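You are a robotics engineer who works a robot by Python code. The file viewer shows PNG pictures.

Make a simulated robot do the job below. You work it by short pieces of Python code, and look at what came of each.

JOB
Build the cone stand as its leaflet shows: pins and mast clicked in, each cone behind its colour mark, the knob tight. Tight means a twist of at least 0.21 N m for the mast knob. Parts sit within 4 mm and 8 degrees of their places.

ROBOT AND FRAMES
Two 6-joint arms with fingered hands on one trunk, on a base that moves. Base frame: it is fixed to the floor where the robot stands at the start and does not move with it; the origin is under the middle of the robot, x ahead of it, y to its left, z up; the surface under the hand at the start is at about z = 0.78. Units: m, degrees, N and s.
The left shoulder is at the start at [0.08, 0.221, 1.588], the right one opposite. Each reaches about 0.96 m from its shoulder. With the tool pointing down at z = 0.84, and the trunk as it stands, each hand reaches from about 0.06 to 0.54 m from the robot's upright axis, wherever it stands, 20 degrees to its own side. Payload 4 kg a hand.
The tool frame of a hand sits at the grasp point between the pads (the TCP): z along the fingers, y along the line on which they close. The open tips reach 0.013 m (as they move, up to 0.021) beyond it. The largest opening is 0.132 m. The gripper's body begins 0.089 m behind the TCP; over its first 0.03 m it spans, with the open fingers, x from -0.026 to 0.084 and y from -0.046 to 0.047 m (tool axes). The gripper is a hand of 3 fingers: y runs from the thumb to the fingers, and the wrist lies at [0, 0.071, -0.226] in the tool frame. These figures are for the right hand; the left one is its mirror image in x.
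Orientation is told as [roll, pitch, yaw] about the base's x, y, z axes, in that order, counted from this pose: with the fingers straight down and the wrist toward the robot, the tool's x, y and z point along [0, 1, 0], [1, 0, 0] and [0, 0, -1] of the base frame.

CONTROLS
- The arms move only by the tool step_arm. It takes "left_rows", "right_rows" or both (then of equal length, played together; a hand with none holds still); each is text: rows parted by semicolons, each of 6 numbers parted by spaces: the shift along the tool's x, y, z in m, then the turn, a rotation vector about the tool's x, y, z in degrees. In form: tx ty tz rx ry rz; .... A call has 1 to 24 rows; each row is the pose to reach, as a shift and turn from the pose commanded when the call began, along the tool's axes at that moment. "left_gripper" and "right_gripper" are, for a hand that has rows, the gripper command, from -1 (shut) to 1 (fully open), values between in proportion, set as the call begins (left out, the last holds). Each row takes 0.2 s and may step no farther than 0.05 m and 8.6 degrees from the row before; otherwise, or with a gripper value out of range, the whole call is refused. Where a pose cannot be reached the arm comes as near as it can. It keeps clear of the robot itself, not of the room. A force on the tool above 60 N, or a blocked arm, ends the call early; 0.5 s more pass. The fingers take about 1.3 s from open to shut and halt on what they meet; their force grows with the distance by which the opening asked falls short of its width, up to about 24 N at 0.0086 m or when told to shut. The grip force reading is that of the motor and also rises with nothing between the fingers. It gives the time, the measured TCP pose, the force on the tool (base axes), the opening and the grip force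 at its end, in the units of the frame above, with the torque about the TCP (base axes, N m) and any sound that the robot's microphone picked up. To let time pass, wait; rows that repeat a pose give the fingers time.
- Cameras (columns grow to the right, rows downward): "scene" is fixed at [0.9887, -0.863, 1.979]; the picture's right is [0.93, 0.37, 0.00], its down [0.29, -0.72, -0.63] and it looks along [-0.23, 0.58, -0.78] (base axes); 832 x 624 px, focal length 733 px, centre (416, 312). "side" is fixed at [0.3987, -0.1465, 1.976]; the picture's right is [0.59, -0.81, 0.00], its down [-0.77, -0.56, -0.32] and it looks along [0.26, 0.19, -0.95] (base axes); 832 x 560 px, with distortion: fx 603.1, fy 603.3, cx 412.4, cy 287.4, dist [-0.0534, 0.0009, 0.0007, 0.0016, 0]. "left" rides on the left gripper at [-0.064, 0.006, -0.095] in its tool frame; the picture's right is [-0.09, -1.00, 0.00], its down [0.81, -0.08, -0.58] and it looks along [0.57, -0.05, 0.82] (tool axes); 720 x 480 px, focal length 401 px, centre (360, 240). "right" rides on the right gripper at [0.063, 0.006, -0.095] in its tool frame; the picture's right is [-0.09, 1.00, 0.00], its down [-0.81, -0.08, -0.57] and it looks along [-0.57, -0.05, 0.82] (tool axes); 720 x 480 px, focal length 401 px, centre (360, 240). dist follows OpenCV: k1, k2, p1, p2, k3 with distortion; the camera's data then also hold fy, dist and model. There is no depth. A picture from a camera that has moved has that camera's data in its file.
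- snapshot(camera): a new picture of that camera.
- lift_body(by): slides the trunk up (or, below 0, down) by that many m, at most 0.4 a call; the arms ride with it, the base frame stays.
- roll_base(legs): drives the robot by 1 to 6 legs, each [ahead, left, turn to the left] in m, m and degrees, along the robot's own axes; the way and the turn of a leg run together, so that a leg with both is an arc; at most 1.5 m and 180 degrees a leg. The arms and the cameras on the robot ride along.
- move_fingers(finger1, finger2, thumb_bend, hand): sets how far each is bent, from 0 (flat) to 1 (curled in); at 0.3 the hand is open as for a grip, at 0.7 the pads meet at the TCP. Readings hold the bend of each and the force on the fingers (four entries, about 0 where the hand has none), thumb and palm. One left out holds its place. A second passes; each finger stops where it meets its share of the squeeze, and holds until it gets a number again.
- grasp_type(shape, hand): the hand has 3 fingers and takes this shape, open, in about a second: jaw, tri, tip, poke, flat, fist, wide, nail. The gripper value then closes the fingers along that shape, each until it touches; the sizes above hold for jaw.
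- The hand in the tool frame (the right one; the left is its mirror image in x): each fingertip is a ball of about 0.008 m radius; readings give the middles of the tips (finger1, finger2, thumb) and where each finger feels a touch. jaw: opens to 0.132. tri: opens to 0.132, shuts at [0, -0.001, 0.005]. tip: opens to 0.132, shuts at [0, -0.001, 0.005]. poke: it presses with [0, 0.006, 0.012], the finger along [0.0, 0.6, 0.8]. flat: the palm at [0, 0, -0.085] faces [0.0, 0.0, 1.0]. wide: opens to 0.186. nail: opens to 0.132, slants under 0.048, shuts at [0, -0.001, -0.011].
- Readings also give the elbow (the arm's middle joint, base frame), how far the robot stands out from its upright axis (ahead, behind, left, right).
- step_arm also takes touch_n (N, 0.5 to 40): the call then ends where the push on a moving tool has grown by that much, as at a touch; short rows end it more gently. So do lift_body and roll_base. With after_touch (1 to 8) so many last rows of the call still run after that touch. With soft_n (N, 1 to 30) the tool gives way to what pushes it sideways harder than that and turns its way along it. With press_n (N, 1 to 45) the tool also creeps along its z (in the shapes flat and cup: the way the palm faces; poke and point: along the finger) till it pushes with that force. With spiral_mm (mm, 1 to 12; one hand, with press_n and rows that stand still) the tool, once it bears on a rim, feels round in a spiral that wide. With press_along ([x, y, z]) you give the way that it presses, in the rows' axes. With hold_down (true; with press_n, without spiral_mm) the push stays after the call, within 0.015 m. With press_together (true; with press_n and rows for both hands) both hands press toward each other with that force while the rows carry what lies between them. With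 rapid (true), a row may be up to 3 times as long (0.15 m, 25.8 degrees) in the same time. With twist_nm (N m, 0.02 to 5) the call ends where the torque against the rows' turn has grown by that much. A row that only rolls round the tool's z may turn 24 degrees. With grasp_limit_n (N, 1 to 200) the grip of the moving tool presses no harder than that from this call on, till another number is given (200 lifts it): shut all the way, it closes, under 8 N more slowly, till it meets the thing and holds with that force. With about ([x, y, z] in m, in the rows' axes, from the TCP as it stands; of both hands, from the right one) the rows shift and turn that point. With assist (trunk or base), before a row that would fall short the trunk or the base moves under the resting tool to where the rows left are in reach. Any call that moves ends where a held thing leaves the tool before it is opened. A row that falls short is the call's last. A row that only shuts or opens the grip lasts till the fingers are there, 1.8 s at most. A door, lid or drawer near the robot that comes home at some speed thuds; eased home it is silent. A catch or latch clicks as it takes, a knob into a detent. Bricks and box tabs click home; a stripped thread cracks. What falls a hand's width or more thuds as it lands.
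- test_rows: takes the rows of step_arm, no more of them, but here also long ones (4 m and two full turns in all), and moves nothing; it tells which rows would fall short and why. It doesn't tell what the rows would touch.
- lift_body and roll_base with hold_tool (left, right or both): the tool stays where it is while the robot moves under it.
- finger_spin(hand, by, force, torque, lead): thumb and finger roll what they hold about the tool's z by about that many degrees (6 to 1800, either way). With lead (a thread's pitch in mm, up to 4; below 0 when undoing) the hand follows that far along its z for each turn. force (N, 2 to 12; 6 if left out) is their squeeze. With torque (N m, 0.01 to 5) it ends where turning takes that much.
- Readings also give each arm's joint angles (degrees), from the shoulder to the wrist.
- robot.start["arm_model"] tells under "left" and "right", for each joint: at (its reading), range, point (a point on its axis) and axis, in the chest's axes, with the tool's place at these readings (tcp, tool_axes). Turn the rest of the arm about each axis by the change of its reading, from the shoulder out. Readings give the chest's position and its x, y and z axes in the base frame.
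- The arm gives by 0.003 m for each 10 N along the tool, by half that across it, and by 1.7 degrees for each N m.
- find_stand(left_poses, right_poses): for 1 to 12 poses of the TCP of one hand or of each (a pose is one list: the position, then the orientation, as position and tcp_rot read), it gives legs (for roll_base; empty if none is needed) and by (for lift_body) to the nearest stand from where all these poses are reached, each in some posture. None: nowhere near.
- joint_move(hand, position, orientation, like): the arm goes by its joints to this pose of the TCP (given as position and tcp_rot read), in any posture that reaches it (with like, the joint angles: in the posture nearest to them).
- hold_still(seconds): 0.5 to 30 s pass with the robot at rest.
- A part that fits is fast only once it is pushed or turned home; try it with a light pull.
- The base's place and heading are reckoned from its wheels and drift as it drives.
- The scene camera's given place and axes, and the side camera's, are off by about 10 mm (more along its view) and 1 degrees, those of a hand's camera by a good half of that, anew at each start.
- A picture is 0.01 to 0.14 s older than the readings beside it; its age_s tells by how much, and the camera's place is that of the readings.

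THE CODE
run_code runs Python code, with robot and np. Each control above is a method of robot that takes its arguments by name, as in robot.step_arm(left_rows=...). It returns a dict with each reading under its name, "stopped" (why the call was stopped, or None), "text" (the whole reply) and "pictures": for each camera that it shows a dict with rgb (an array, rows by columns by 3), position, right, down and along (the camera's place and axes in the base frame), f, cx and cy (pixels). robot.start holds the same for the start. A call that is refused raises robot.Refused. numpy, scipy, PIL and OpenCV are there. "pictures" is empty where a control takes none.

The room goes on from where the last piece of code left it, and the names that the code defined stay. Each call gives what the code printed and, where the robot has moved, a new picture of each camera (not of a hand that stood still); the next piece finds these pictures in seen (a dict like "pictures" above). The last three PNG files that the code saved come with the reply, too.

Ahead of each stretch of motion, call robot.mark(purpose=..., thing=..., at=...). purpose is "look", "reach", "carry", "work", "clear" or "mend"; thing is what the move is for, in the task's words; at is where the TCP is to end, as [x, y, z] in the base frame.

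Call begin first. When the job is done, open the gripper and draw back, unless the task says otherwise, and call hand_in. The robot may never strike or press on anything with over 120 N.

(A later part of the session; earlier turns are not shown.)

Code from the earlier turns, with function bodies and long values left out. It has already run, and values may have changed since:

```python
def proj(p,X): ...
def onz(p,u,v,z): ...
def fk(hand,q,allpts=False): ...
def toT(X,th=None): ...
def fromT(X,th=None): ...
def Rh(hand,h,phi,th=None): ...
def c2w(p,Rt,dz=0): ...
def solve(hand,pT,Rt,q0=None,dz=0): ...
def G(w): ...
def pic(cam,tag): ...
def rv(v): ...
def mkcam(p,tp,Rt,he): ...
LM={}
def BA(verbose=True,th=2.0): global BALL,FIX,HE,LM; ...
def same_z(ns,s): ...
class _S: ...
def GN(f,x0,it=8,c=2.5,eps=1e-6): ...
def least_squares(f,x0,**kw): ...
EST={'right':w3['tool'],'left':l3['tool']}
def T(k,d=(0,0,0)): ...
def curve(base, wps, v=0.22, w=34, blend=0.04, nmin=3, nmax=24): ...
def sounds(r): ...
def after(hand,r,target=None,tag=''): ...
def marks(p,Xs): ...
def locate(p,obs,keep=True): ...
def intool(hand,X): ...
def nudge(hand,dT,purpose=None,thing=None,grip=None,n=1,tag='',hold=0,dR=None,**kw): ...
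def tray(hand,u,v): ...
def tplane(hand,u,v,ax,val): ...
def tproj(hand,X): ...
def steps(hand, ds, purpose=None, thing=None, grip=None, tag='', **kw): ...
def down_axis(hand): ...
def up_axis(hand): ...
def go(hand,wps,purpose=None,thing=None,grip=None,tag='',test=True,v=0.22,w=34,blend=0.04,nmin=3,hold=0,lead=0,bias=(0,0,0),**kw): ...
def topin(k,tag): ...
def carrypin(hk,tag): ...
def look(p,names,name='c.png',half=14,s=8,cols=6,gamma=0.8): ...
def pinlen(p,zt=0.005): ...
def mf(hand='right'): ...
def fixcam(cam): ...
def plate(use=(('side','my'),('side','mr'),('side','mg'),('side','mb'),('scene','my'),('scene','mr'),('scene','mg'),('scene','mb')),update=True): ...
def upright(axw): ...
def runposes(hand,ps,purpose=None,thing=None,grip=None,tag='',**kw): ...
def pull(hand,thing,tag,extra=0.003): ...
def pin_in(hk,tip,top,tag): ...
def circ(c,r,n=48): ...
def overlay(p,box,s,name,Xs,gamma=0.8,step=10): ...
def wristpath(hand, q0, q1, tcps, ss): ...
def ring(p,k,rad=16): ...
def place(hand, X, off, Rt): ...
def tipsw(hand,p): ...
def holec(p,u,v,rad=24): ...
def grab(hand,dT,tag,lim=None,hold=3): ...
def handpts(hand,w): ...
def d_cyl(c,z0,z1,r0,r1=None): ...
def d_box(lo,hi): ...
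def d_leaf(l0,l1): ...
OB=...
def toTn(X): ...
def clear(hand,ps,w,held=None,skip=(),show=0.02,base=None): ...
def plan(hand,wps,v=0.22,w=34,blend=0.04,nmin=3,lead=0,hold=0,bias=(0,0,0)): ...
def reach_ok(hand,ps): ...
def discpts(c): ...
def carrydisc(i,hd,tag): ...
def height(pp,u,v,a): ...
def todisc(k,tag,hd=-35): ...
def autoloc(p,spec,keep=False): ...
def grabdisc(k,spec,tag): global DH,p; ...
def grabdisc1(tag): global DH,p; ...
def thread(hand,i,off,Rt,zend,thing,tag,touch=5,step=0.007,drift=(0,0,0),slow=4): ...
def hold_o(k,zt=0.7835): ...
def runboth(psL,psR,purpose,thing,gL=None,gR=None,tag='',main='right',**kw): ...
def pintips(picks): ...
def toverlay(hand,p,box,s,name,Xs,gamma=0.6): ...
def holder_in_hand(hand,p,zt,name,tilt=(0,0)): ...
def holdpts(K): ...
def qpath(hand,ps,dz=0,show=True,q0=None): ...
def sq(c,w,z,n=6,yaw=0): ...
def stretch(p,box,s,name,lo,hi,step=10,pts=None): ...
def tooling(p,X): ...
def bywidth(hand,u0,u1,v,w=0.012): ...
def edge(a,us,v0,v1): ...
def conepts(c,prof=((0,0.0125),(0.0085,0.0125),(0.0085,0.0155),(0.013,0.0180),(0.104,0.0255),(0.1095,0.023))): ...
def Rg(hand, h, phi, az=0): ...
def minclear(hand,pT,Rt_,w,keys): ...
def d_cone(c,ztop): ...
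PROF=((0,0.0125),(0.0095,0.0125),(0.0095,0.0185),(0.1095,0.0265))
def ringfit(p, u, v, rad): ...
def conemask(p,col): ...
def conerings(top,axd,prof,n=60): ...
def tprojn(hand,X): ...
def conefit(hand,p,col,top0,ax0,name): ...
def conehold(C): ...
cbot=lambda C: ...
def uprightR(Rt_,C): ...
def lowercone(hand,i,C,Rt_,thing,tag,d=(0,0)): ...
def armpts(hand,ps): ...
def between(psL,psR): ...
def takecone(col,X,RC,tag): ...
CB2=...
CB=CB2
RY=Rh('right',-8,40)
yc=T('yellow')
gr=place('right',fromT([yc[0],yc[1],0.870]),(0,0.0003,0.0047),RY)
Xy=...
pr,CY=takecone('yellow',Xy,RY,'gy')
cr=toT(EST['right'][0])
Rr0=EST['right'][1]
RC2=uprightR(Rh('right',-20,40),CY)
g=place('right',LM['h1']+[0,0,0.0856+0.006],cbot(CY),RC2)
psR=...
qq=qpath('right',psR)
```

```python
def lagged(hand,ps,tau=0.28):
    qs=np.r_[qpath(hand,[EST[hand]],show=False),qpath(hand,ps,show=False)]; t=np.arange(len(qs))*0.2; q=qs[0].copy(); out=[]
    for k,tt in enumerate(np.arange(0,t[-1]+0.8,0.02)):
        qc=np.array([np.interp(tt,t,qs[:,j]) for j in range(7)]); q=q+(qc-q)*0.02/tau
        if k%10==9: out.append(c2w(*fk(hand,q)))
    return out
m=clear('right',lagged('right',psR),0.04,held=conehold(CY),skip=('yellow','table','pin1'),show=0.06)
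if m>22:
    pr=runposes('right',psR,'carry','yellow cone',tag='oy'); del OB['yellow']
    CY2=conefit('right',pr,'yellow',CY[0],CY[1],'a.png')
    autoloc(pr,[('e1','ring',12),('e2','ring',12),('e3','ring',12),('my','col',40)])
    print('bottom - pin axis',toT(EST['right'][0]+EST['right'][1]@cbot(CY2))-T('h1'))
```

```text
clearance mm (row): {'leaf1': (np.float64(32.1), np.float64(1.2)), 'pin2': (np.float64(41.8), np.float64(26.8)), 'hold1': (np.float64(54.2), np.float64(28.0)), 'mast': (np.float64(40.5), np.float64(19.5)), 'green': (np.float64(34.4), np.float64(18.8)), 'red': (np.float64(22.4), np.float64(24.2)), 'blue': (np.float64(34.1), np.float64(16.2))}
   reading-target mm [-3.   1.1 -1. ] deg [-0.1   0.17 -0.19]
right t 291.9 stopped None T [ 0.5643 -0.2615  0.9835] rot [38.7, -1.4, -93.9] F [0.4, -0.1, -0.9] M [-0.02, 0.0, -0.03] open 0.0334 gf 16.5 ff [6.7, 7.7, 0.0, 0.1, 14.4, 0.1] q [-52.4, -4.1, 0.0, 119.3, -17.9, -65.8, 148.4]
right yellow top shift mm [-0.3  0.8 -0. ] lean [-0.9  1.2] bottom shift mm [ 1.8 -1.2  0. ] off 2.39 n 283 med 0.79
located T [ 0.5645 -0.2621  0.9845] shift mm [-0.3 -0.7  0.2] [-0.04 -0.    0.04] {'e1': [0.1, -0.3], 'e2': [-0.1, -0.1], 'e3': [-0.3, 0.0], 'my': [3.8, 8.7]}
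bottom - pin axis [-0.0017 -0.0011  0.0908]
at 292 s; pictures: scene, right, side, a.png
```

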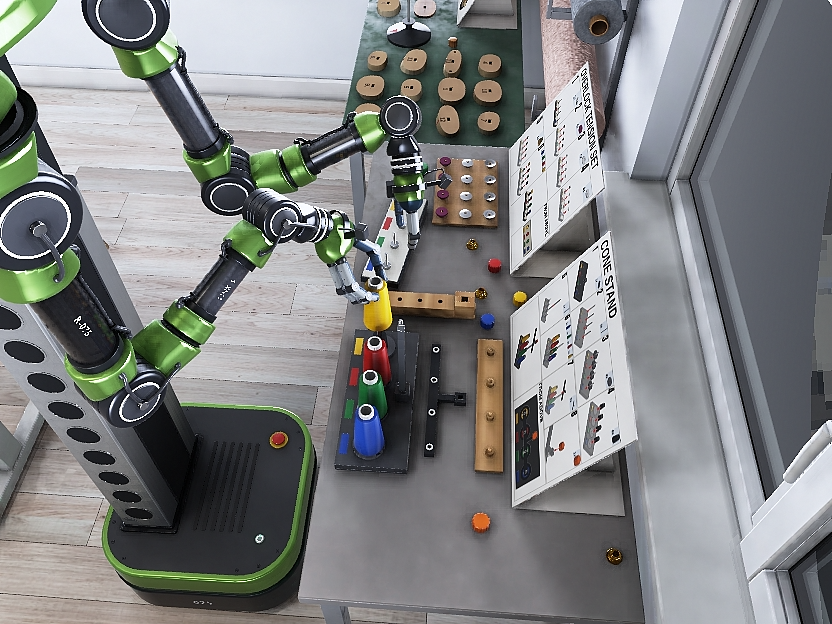

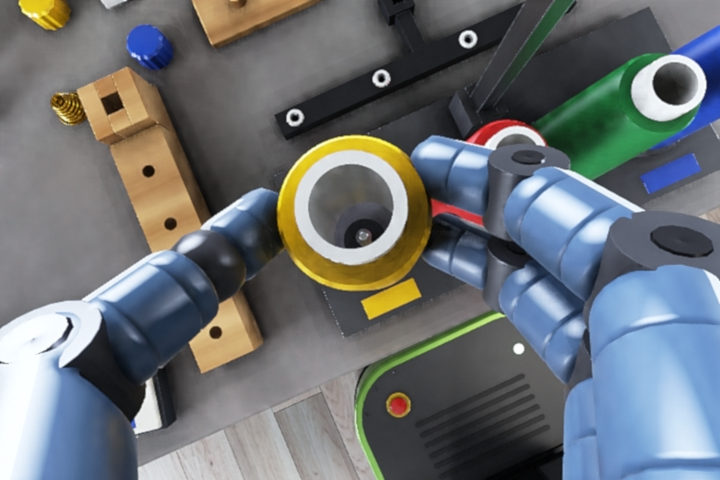

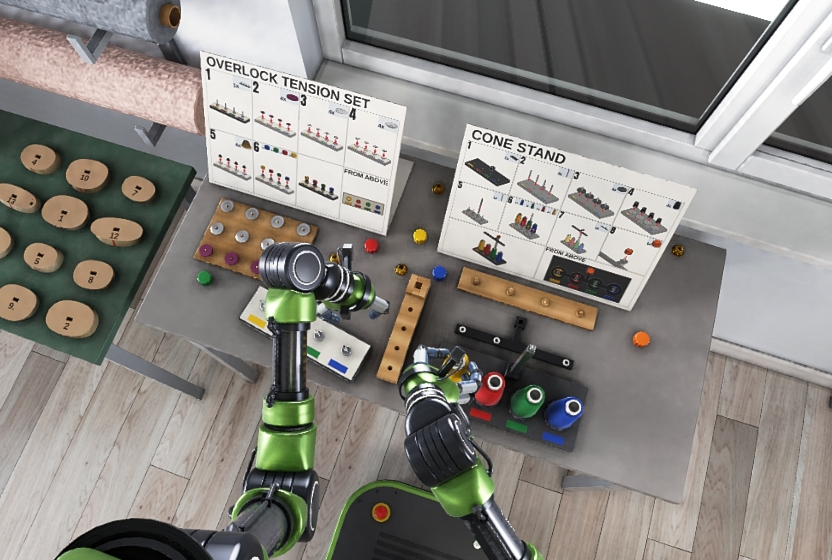

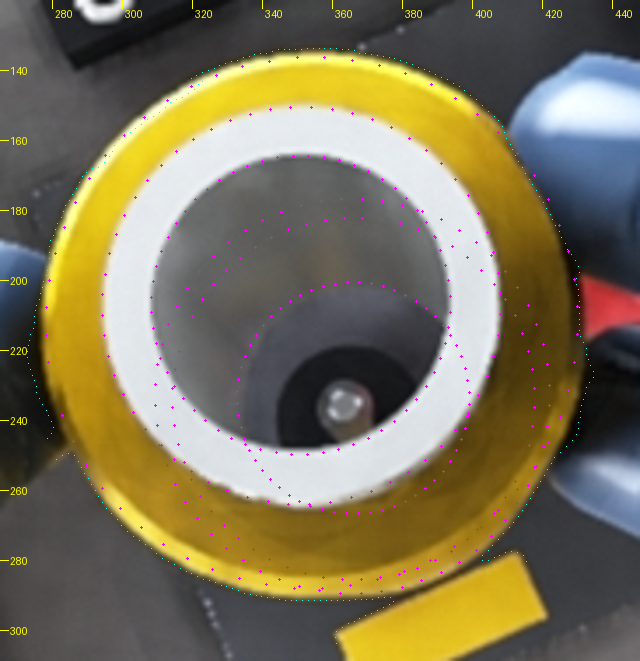

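```python
CY=CY2
pr=lowercone('right','1',CY,RC2,'yellow cone','ty',d=(0.0008,0.0003))
p_=pic('right','or'); stretch(p_,(280,15,350,105),10,'a.png',0,130)
p_=pic('right','ob'); stretch(p_,(225,0,305,100),10,'b.png',0,130)
```

```text
first shift mm [ 3.975  -0.5762 -3.9178] 15
clearance mm (row): {'pin1': (np.float64(16.0), np.float64(14.0)), 'red': (np.float64(10.0), np.float64(15.0))}
right t 294.8 stopped stopped in row 9 (right hand): the force on the tool changed by as much as was asked; the commanded pose now lies on the row's line, as far along as the tool got T [ 0.5713 -0.2636  0.9363] rot [37.7, -0.7, -93.3] F [0.3, 0.1, 1.0] M [-0.03, -0.03, 0.0] open 0.0334 gf 15.8 ff [6.8, 8.0, 0.1, 0.0, 14.7, 0.0] q [-50.7, -5.9, 0.0, 113.2, -16.6, -57.6, 149.4]
  >> stopped in row 9 (right hand): the force on the tool changed by as much as was asked; the commanded pose now lies on the row's line, as far along as the tool got
bottom [ 0.5736 -0.2651  0.845 ]
at 295 s; pictures: scene, right, side, a.png, b.png
```

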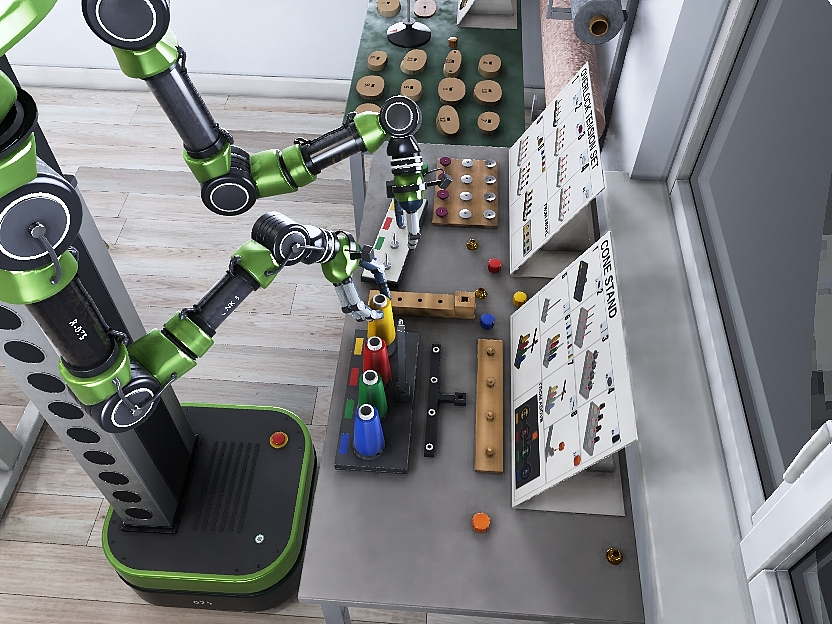

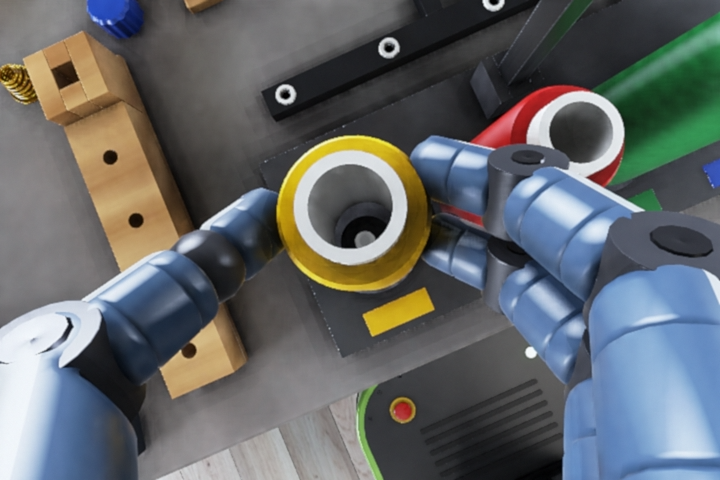

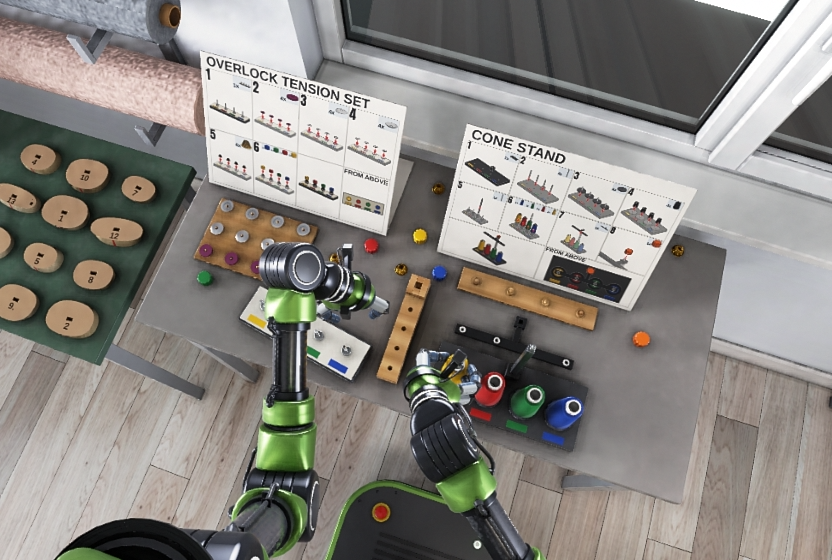

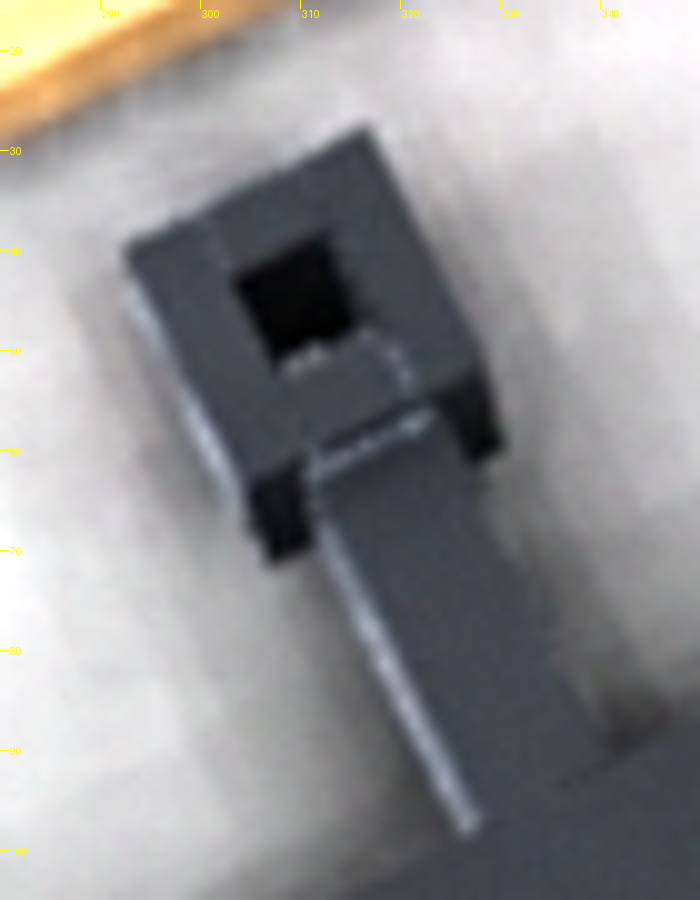

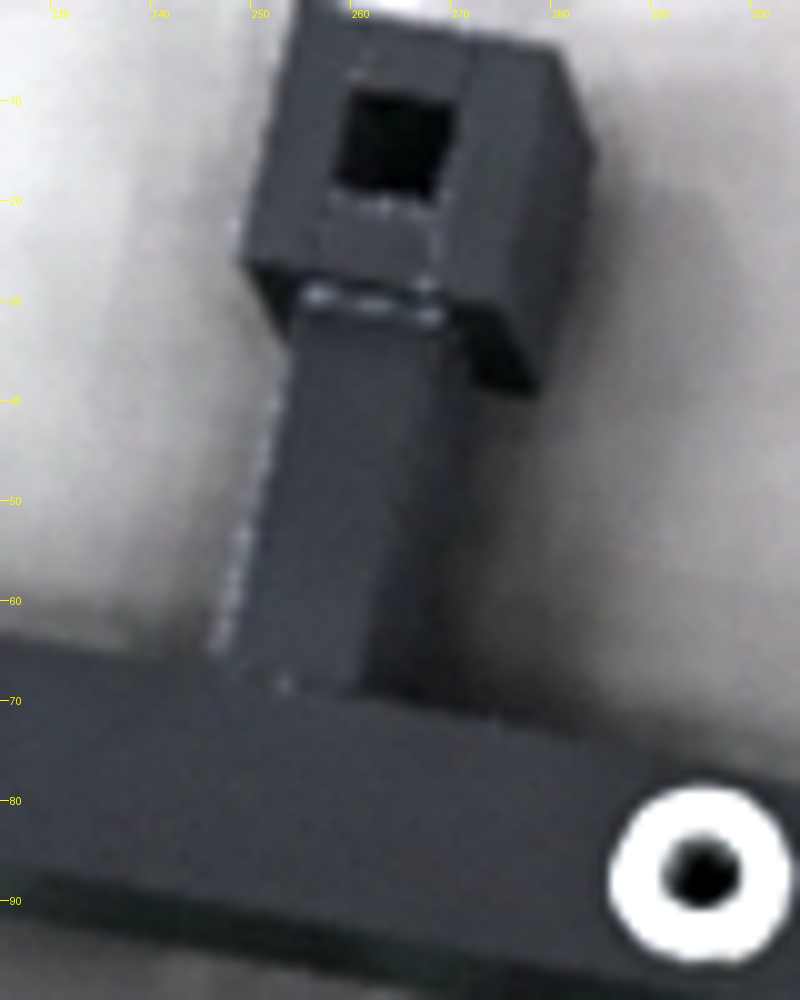

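```python
autoloc(pr,[('e1','ring',14),('e2','ring',14)])
CY2=conefit('right',pr,'yellow',CY[0],CY[1],'a.png')
print('bottom - pin axis',toT(EST['right'][0]+EST['right'][1]@cbot(CY2))-T('h1'))
a=np.clip(pr['rgb'].astype(float)/110,0,1)*255; q_=dict(pr); q_['rgb']=a.astype(np.uint8)
overlay(q_,(310,170,420,300),7,'b.png',circ(LM['h1']+[0,0,0.0395],0.013)+circ(LM['c1'],0.0293)+[LM['q1']],gamma=1)
```

```text
located T [ 0.5712 -0.2637  0.9362] shift mm [-0.3 -0.1  0. ] [-0.01  0.01 -0.01] {'e1': [-0.1, 0.1], 'e2': [0.3, -0.0]}
right yellow top shift mm [-0.2  0.  -0. ] lean [-0.7  0.3] bottom shift mm [ 0.6 -0.   0. ] off 2.77 n 271 med 0.68
bottom - pin axis [ 0.0045 -0.0011  0.0424]
at 295 s; pictures: a.png, b.png
```

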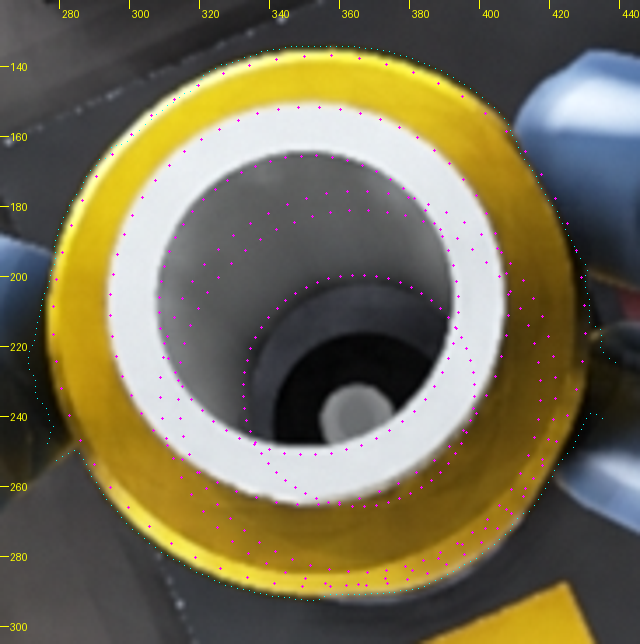

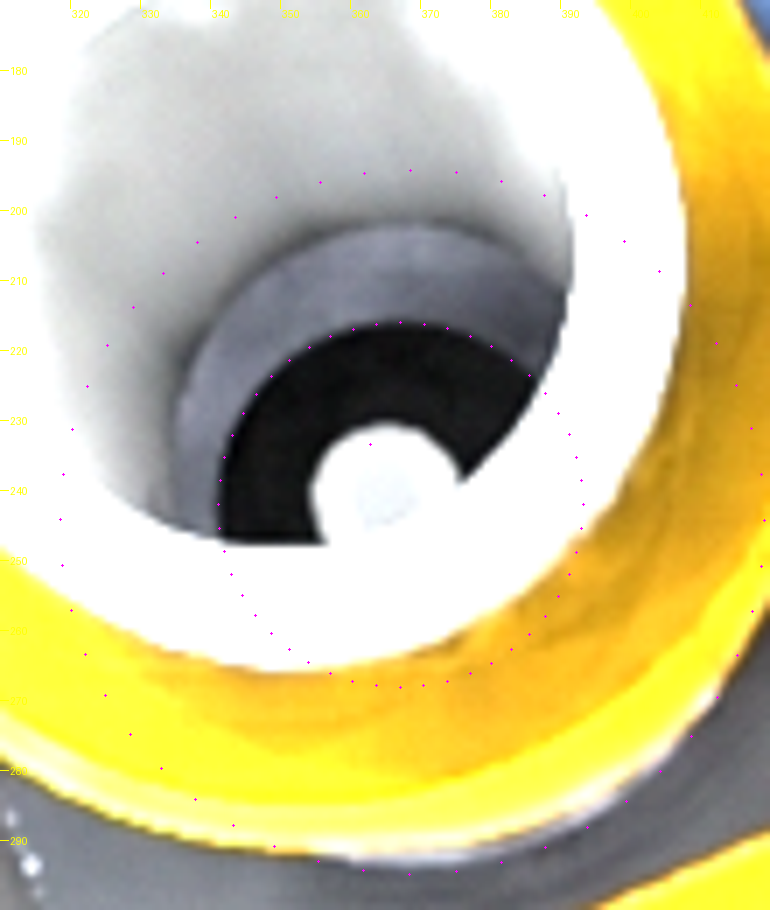

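```python
dz=[0.0005,-0.001,-0.005,-0.011,-0.018,-0.025,-0.030,-0.034,-0.038]
ds=[(-0.003 if i==0 else -0.0040,0.0008 if i==0 else 0.001,z) for i,z in enumerate(dz)]
pr=steps('right',ds,'carry','yellow cone',tag='ty2',touch_n=5)
print('bottom',toT(EST['right'][0]+EST['right'][1]@cbot(CY2)))
p_=pic('right','or'); cal=p_['cal']
for nm,uv,z in(('hub FL',(292,39.5),0.7946),('hub FR',(317,27.5),0.7946),('hub NR',(328.8,50.8),0.7946),('hub NL',(304.3,63.2),0.7946),('hole FL',(303,43),0.7946),('hole FR',(312.7,38),0.7946),('hole NR',(317,47.3),0.7946),('hole NL',(307.5,52),0.7946),('stem L1',(310.5,62.8),0.7915),('stem R1',(323.7,56.3),0.7915),('stem L2',(326.5,98.3),0.7915),('stem R2',(341,91),0.7915)):
    print(nm,toT(onz(cal,*uv,z)))
```

```text
right t 297.6 stopped stopped in row 9 (right hand): the force on the tool changed by as much as was asked; the commanded pose now lies on the row's line, as far along as the tool got T [ 0.5665 -0.2628  0.9032] rot [37.7, -0.7, -93.3] F [0.1, -0.3, 0.9] M [-0.02, -0.02, -0.01] open 0.0333 gf 16.3 ff [7.0, 8.2, 0.1, 0.0, 15.0, 0.0] q [-51.4, -6.8, 0.0, 108.4, -18.3, -52.3, 152.2]
  >> stopped in row 9 (right hand): the force on the tool changed by as much as was asked; the commanded pose now lies on the row's line, as far along as the tool got
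bottom [ 0.5699 -0.2643  0.8122]
hub FL [ 0.7412 -0.3515  0.7946]
hub FR [ 0.741  -0.3729  0.7946]
hub NR [ 0.7199 -0.373   0.7946]
hub NL [ 0.7197 -0.352   0.7946]
hole FL [ 0.7347 -0.3579  0.7946]
hole FR [ 0.7349 -0.3663  0.7946]
hole NR [ 0.7266 -0.3661  0.7946]
hole NL [ 0.7266 -0.358   0.7946]
stem L1 [ 0.7195 -0.3566  0.7915]
stem R1 [ 0.7195 -0.368   0.7915]
stem L2 [ 0.6883 -0.3555  0.7915]
stem R2 [ 0.6884 -0.368   0.7915]
at 298 s; pictures: scene, right, side
```

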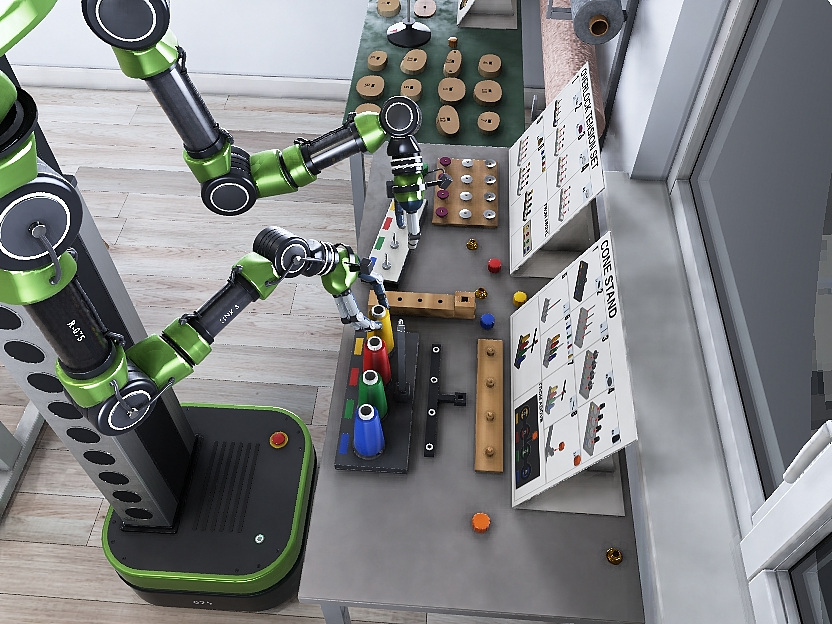

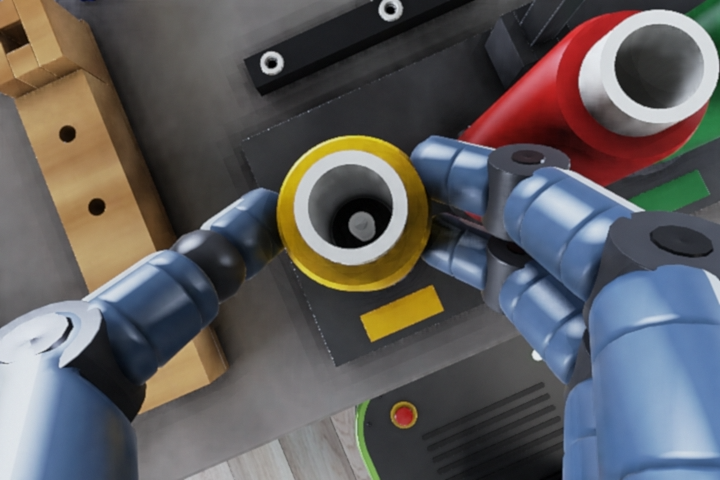

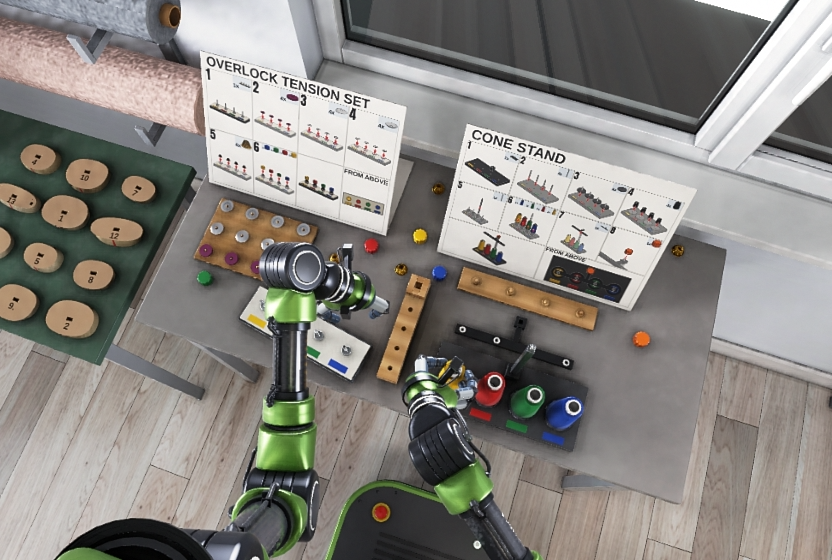

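```python
OB['yellow']=d_cone(T('h1'),0.9195)
for h in(0,):
    for z in(1.02,1.05,1.08): print('left',h,z,*[np.round(x,3) for x in solve('left',[0.6216,-0.372,z],Rh('left',h,0),[-25,10,0,110,35,-95,120])])
for h in(-75,-60,-45,-30,-15,0):
    for z in(1.03,1.07): print('right',h,z,*[np.round(x,3) for x in solve('right',[0.6216,-0.372,z],Rh('right',h,0),[-15,10,0,115,30,-95,130])])
    print('   knob',*[np.round(x,3) for x in solve('right',[0.7737,-0.6044,0.797],Rh('right',h,0),[10,20,0,60,30,-70,100])])
cr=toT(EST['right'][0]); Rr0=EST['right'][1]; RN=Rh('right',-30,0); kc=T('knob')
psR=plan('right',[([cr[0]-0.012,cr[1]+0.003,0.978],Rr0),([0.55,-0.49,0.99],Rh('right',-15,30)),([kc[0]-0.01,kc[1],0.93],RN),([kc[0],kc[1],0.85],RN)],v=0.17,w=34,blend=[0.03,0.07,0.04],lead=1)
clear('right',psR,0.05,show=0.05); qq=qpath('right',psR,show=False); print(len(psR),qq.min(0),qq.max(0))
cl=toT(EST['left'][0]); RL0=EST['left'][1]; RH=Rh('left',0,0); hb=T('hub')
psL=plan('left',[([0.735,-0.17,0.915],Rh('left',5,0)),([hb[0]+0.003,hb[1],0.895],RH),([hb[0],hb[1],0.84],RH)],v=0.15,w=34,blend=[0.08,0.035])
psL=[EST['left']]*(len(psR)-len(psL))+psL
clear('left',psL,0.05,show=0.06); qq=qpath('left',psL,show=False); print(len(psL),qq.min(0),qq.max(0)); between(psL,psR)
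A=armpts('left',psL[-1:]+[(psL[-1][0]-[0,0,0.045],RH)])[-1]; X=toTn(A[:,:3]); print({k:round(float((OB[k](X)-A[:,3]).min())*1000) for k in('mast','yellow','red','leaf1','board')})
```

```text
left 0 1.02 [ -25.641   19.433    0.     104.125   36.638 -101.582  129.419] 0.0
left 0 1.05 [ -25.64    21.685    0.     106.355   37.279 -105.165  132.187] 0.0
left 0 1.08 [ -25.638   24.245    0.     108.191   38.097 -108.645  134.994] 0.0
right -75 1.03 [-19.298   8.044   0.    121.68    3.344 -89.005 172.   ] 0.053
right -75 1.07 [-21.023  12.45    0.    124.394  -0.043 -96.609 172.   ] 0.053
   knob [  9.462  20.751   0.     63.926  19.842 -48.914 148.263] 0.0
right -60 1.03 [-20.225   8.853   0.    121.117   6.351 -90.325 172.   ] 0.006
right -60 1.07 [-20.276  12.724   0.    124.031   6.355 -97.052 172.   ] 0.008
   knob [ 11.221  22.632   0.     61.071  30.357 -55.188 128.57 ] 0.0
right -45 1.03 [-18.026   9.676   0.    120.117  16.396 -92.72  160.354] 0.0
right -45 1.07 [-18.023  13.549   0.    122.986  16.598 -99.185 162.276] 0.0
   knob [ 12.565  25.436   0.     56.696  37.019 -62.953 111.827] 0.0
right -30 1.03 [-15.811  11.07    0.    118.212  26.34  -97.085 147.792] 0.0
right -30 1.07 [ -15.809   14.849    0.     121.048   26.868 -103.002  150.797] 0.0
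   knob [ 13.411  29.116   0.     50.733  40.372 -71.021  97.021] 0.0
right -15 1.03 [ -14.189   12.983    0.     115.534   34.792 -103.011  136.117] 0.0
right -15 1.07 [ -14.187   16.635    0.     118.332   35.839 -108.277  139.986] 0.0
   knob [ 13.739  33.734   0.     42.895  40.951 -78.414  83.066] 0.0
right 0 1.03 [ -13.241   15.24     0.     112.284   41.557 -110.002  125.206] 0.0
right 0 1.07 [ -13.239   18.747    0.     115.045   43.296 -114.632  129.775] 0.0
   knob [ 13.572  39.789   0.     31.996  39.099 -83.942  68.873] 0.0
clearance mm (row): {'knob': (np.float64(42.6), np.float64(24.0)), 'pin1': (np.float64(21.9), np.float64(0.2)), 'pin2': (np.float64(30.9), np.float64(0.2)), 'hold1': (np.float64(46.6), np.float64(0.2)), 'mast': (np.float64(42.9), np.float64(9.5)), 'red': (np.float64(8.7), np.float64(0.2)), 'yellow': (np.float64(5.8), np.float64(0.2))}
24 [-52.2484 -20.869    0.      63.3601 -17.9395 -91.8778 103.8634] [ 13.5302  26.8867   0.     136.7001  38.6003 -52.2082 151.8033]
clearance mm (row): {'table': (np.float64(43.5), np.float64(24.0)), 'guide': (np.float64(44.1), np.float64(24.0)), 'hub': (np.float64(38.1), np.float64(24.0)), 'board': (np.float64(41.8), np.float64(24.0))}
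24 [ -20.0954    6.1346    0.       54.9959   38.1018 -107.0149  102.3114] [ 15.3761  30.9889   0.     105.1732  42.3452 -74.7736 107.5731]
arm gap mm [91, 89, 89, 92, 104, 125, 146, 169, 192, 216, 240, 255, 255, 240, 219, 198, 179, 165, 155, 146, 136, 132, 133, 134]
{'mast': 51, 'yellow': 94, 'red': 109, 'leaf1': 64, 'board': 11}
at 298 s; pictures: none, as the robot has not moved
```

```python
pl,pr=runboth(psL,psR,'reach','guide arm',gL=G(0.04),gR=G(0.05),tag='ph',main='left')
hb=np.array([0.7305,-0.3622,0.7946])
overlay(pl,(200,60,520,380),3,'a.png',sq(hb,0.021,0.7946)+sq(hb,0.0083,0.7946,3)+[LM[k] for k in('e1','e2','e3','e4')],step=20,gamma=0.6)
u,v=proj(pr['cal'],LM['knob']); overlay(pr,(int(u)-70,int(v)-80,int(u)+70,int(v)+60),5,'b.png',circ(LM['knob'],0.016)+circ(LM['knob']-[0,0,0.015],0.016),step=20)
```

```text
reading-target mm [-0.9 -1.4 -0. ] deg [0.21 0.18 0.21]
left t 304.7 stopped None T [ 0.7303 -0.3632  0.84  ] rot [0.2, -0.2, 106.5] F [-0.1, 0.6, 0.5] M [0.0, -0.01, 0.0] open 0.0405 gf 0.0 ff [0.0, 0.1, 0.0, 0.0, 0.0, 0.0] q [-20.4, 29.9, 0.0, 57.4, 38.6, -75.5, 103.5]
   reading-target mm [ 0.1  0.3 -0.7] deg [ 0.22 -0.03 -0.  ]
right t 304.7 stopped None T [ 0.7728 -0.6039  0.8496] rot [-0.1, 0.2, -103.7] F [-0.5, 1.3, -0.1] M [0.0, -0.01, 0.02] open 0.0491 gf 0.0 ff [0.1, 0.0, 0.0, 0.0, 0.0, 0.0] q [13.5, 25.7, 0.0, 65.7, 38.8, -79.8, 104.2]
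at 305 s; pictures: scene, right, left, side, a.png, b.png
```

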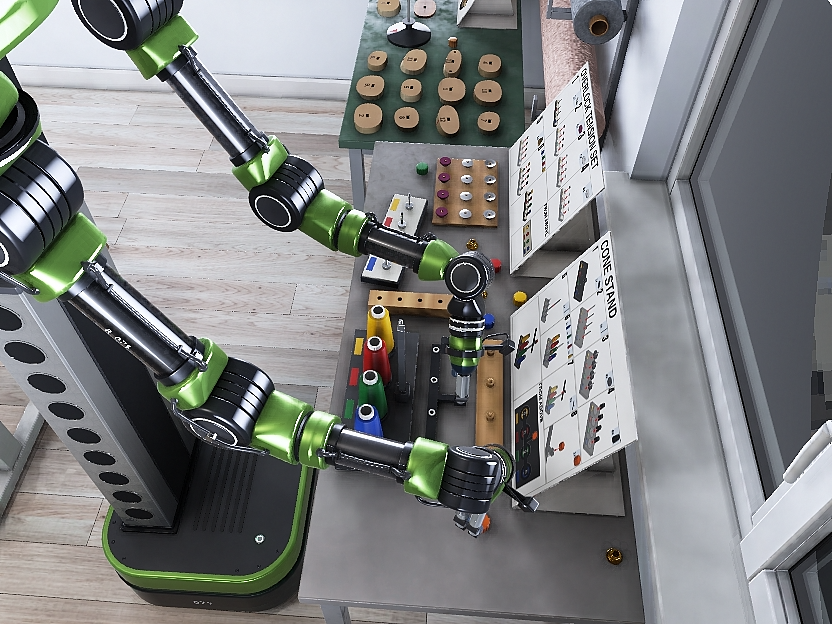

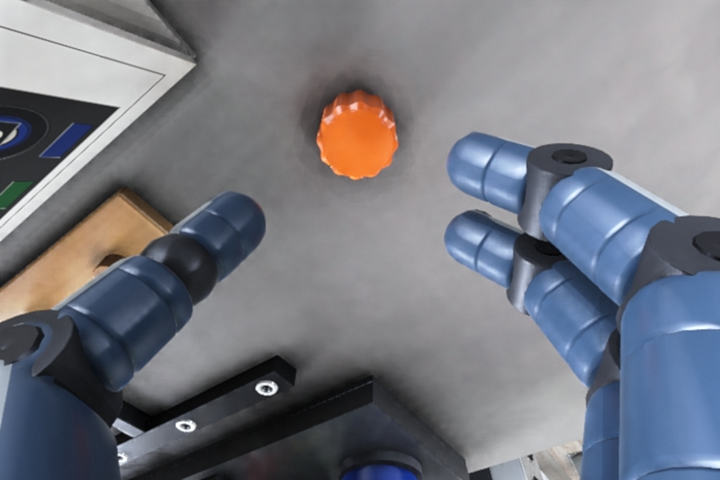

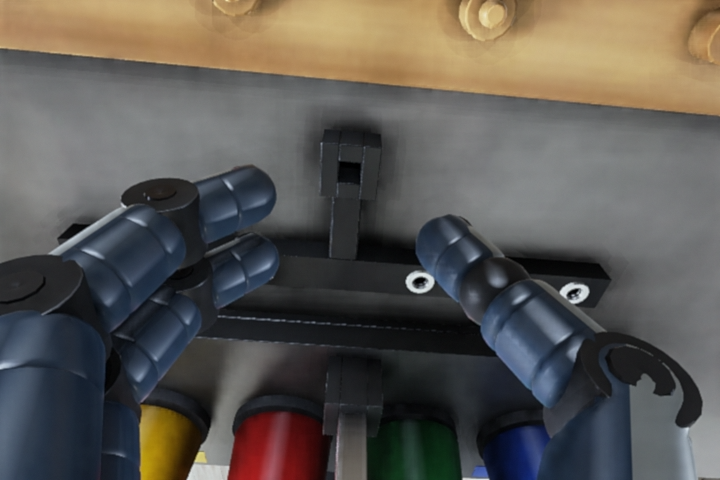

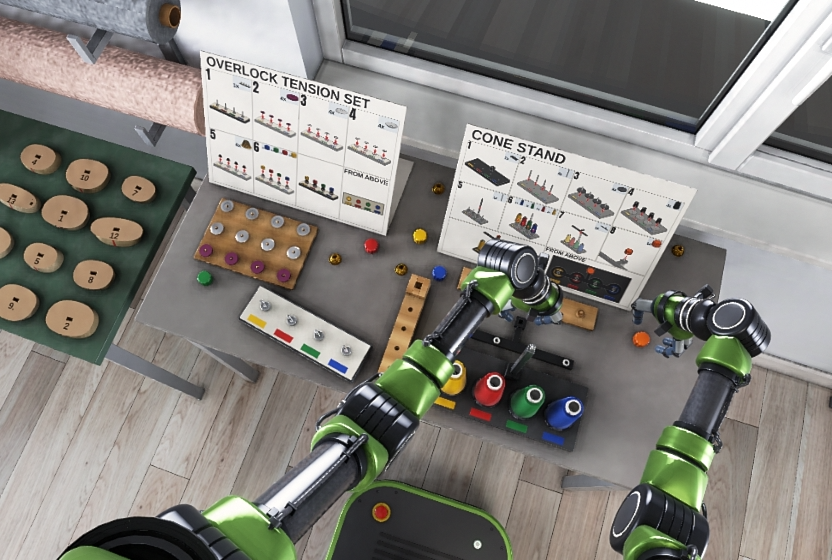

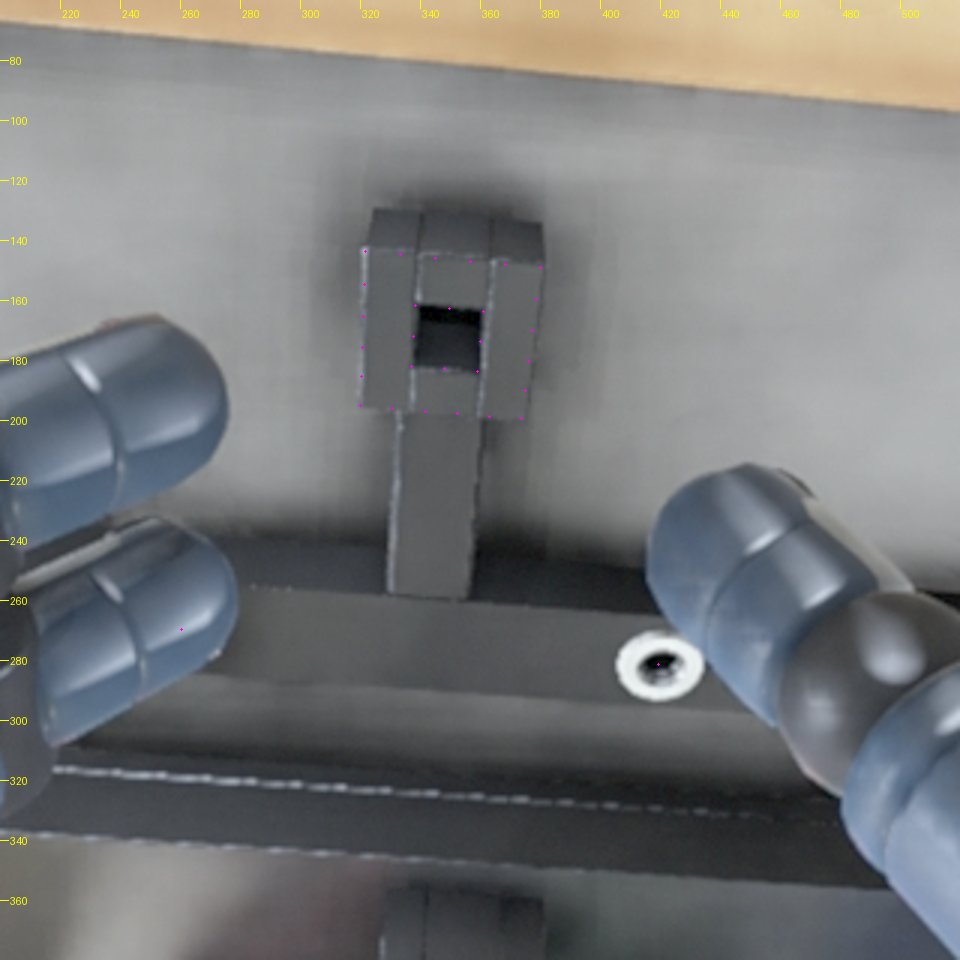

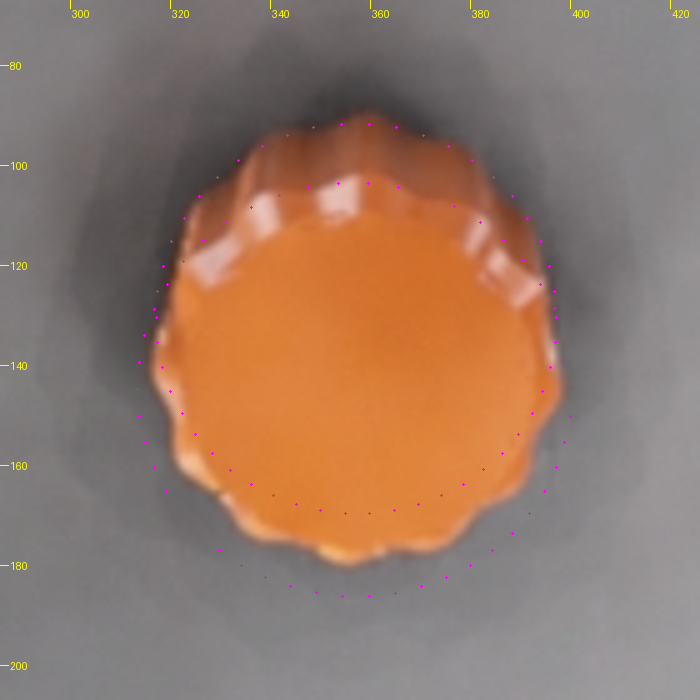

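```python
cal=pr['cal']
for zt in(0.795,0.797,0.799,0.801):
    Ln,Lr,Nn=[toT(onz(cal,*uv,zt)) for uv in((316.3,141),(398.5,145),(356,180))]; F_=toT(onz(cal,359.5,89.3,0.783))
    c_=(Ln+Lr)/2; print(zt,'centre',c_[:2],'r',np.linalg.norm(Ln-Lr)/2,'near r',np.linalg.norm((Nn-c_)[:2]),'far r',np.linalg.norm((F_-c_)[:2]),'centre2',((Nn+F_)/2)[:2],'r2',np.linalg.norm((Nn-F_)[:2])/2)
```

```text
0.795 centre [ 0.7739 -0.6048] r 0.015445554055941531 near r 0.015385551838975187 far r 0.016393261028515915 centre2 [ 0.7743 -0.6051] r2 0.015889406012035322
0.797 centre [ 0.7745 -0.6052] r 0.015230857122647564 near r 0.015171688950994536 far r 0.015602059916872723 centre2 [ 0.7747 -0.6054] r2 0.015386870889669217
0.799 centre [ 0.7752 -0.6057] r 0.015016160189353573 near r 0.014957826063013952 far r 0.014810872687441842 centre2 [ 0.7751 -0.6057] r2 0.014884339100653433
0.801 centre [ 0.7758 -0.6062] r 0.014801463256059487 near r 0.014743963175033301 far r 0.014019701690507992 centre2 [ 0.7755 -0.606 ] r2 0.014381810994411482
at 305 s; pictures: none, as the robot has not moved
```

```python
Xkn=fromT([0.7750,-0.6056,0.7935]); gk=place('right',Xkn,(0,0.0015,0.0047),RN)
gh=place('left',fromT([hb[0]+0.0002,hb[1],0.7912]),(0,-0.0003,0.005),RH); print(gh,gk)
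def line(hand,g,Rt_,n):
    p0,R0_=EST[hand]; p1=fromT(g); out=[]
    for i in range(1,n+1):
        s=i/n; sx=min(1,2.5*s); q=p0+(p1-p0)*[sx,sx,s]; out.append((q,Rt_))
    return out
psL=line('left',gh,RH,9); psR=line('right',gk,RN,9)
pl,pr=runboth(psL,psR,'reach','guide arm',tag='gh',main='left',touch_n=3)
overlay(pl,(250,110,470,330),4,'a.png',sq(hb,0.021,0.7946)+sq(hb,0.0083,0.7946,3)+[LM[k] for k in('e1','e2','e3','e4')],step=20,gamma=0.6)
overlay(pr,(270,110,440,290),5,'b.png',circ(Xkn+[0,0,0.005],0.015)+circ(Xkn-[0,0,0.0105],0.015),step=20)
```

```text
[ 0.7307 -0.3619  0.7962] [ 0.7757 -0.6043  0.7982]
   reading-target mm [ 0.6 -1.  -0.8] deg [-0.16 -0.25 -0.32]
left t 307.3 stopped None T [ 0.7309 -0.3622  0.7951] rot [-0.2, 0.2, 106.0] F [0.3, -0.8, 0.1] M [-0.02, -0.02, 0.03] open 0.0405 gf 0.0 ff [0.0, 0.0, 0.0, 0.0, 0.1, 0.0] q [-20.2, 32.2, 0.0, 46.0, 40.9, -68.5, 96.4]
   reading-target mm [ 0.  -0.3 -0.5] deg [ 0.22 -0.01  0.02]
right t 307.3 stopped None T [ 0.7755 -0.6054  0.7971] rot [-0.1, 0.2, -103.7] F [0.4, 0.3, 0.3] M [0.01, 0.01, 0.01] open 0.0491 gf 0.1 ff [0.1, 0.1, 0.0, 0.0, 0.0, 0.0] q [13.5, 28.2, 0.0, 52.9, 40.4, -71.9, 97.5]
at 307 s; pictures: scene, right, left, side, a.png, b.png
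```

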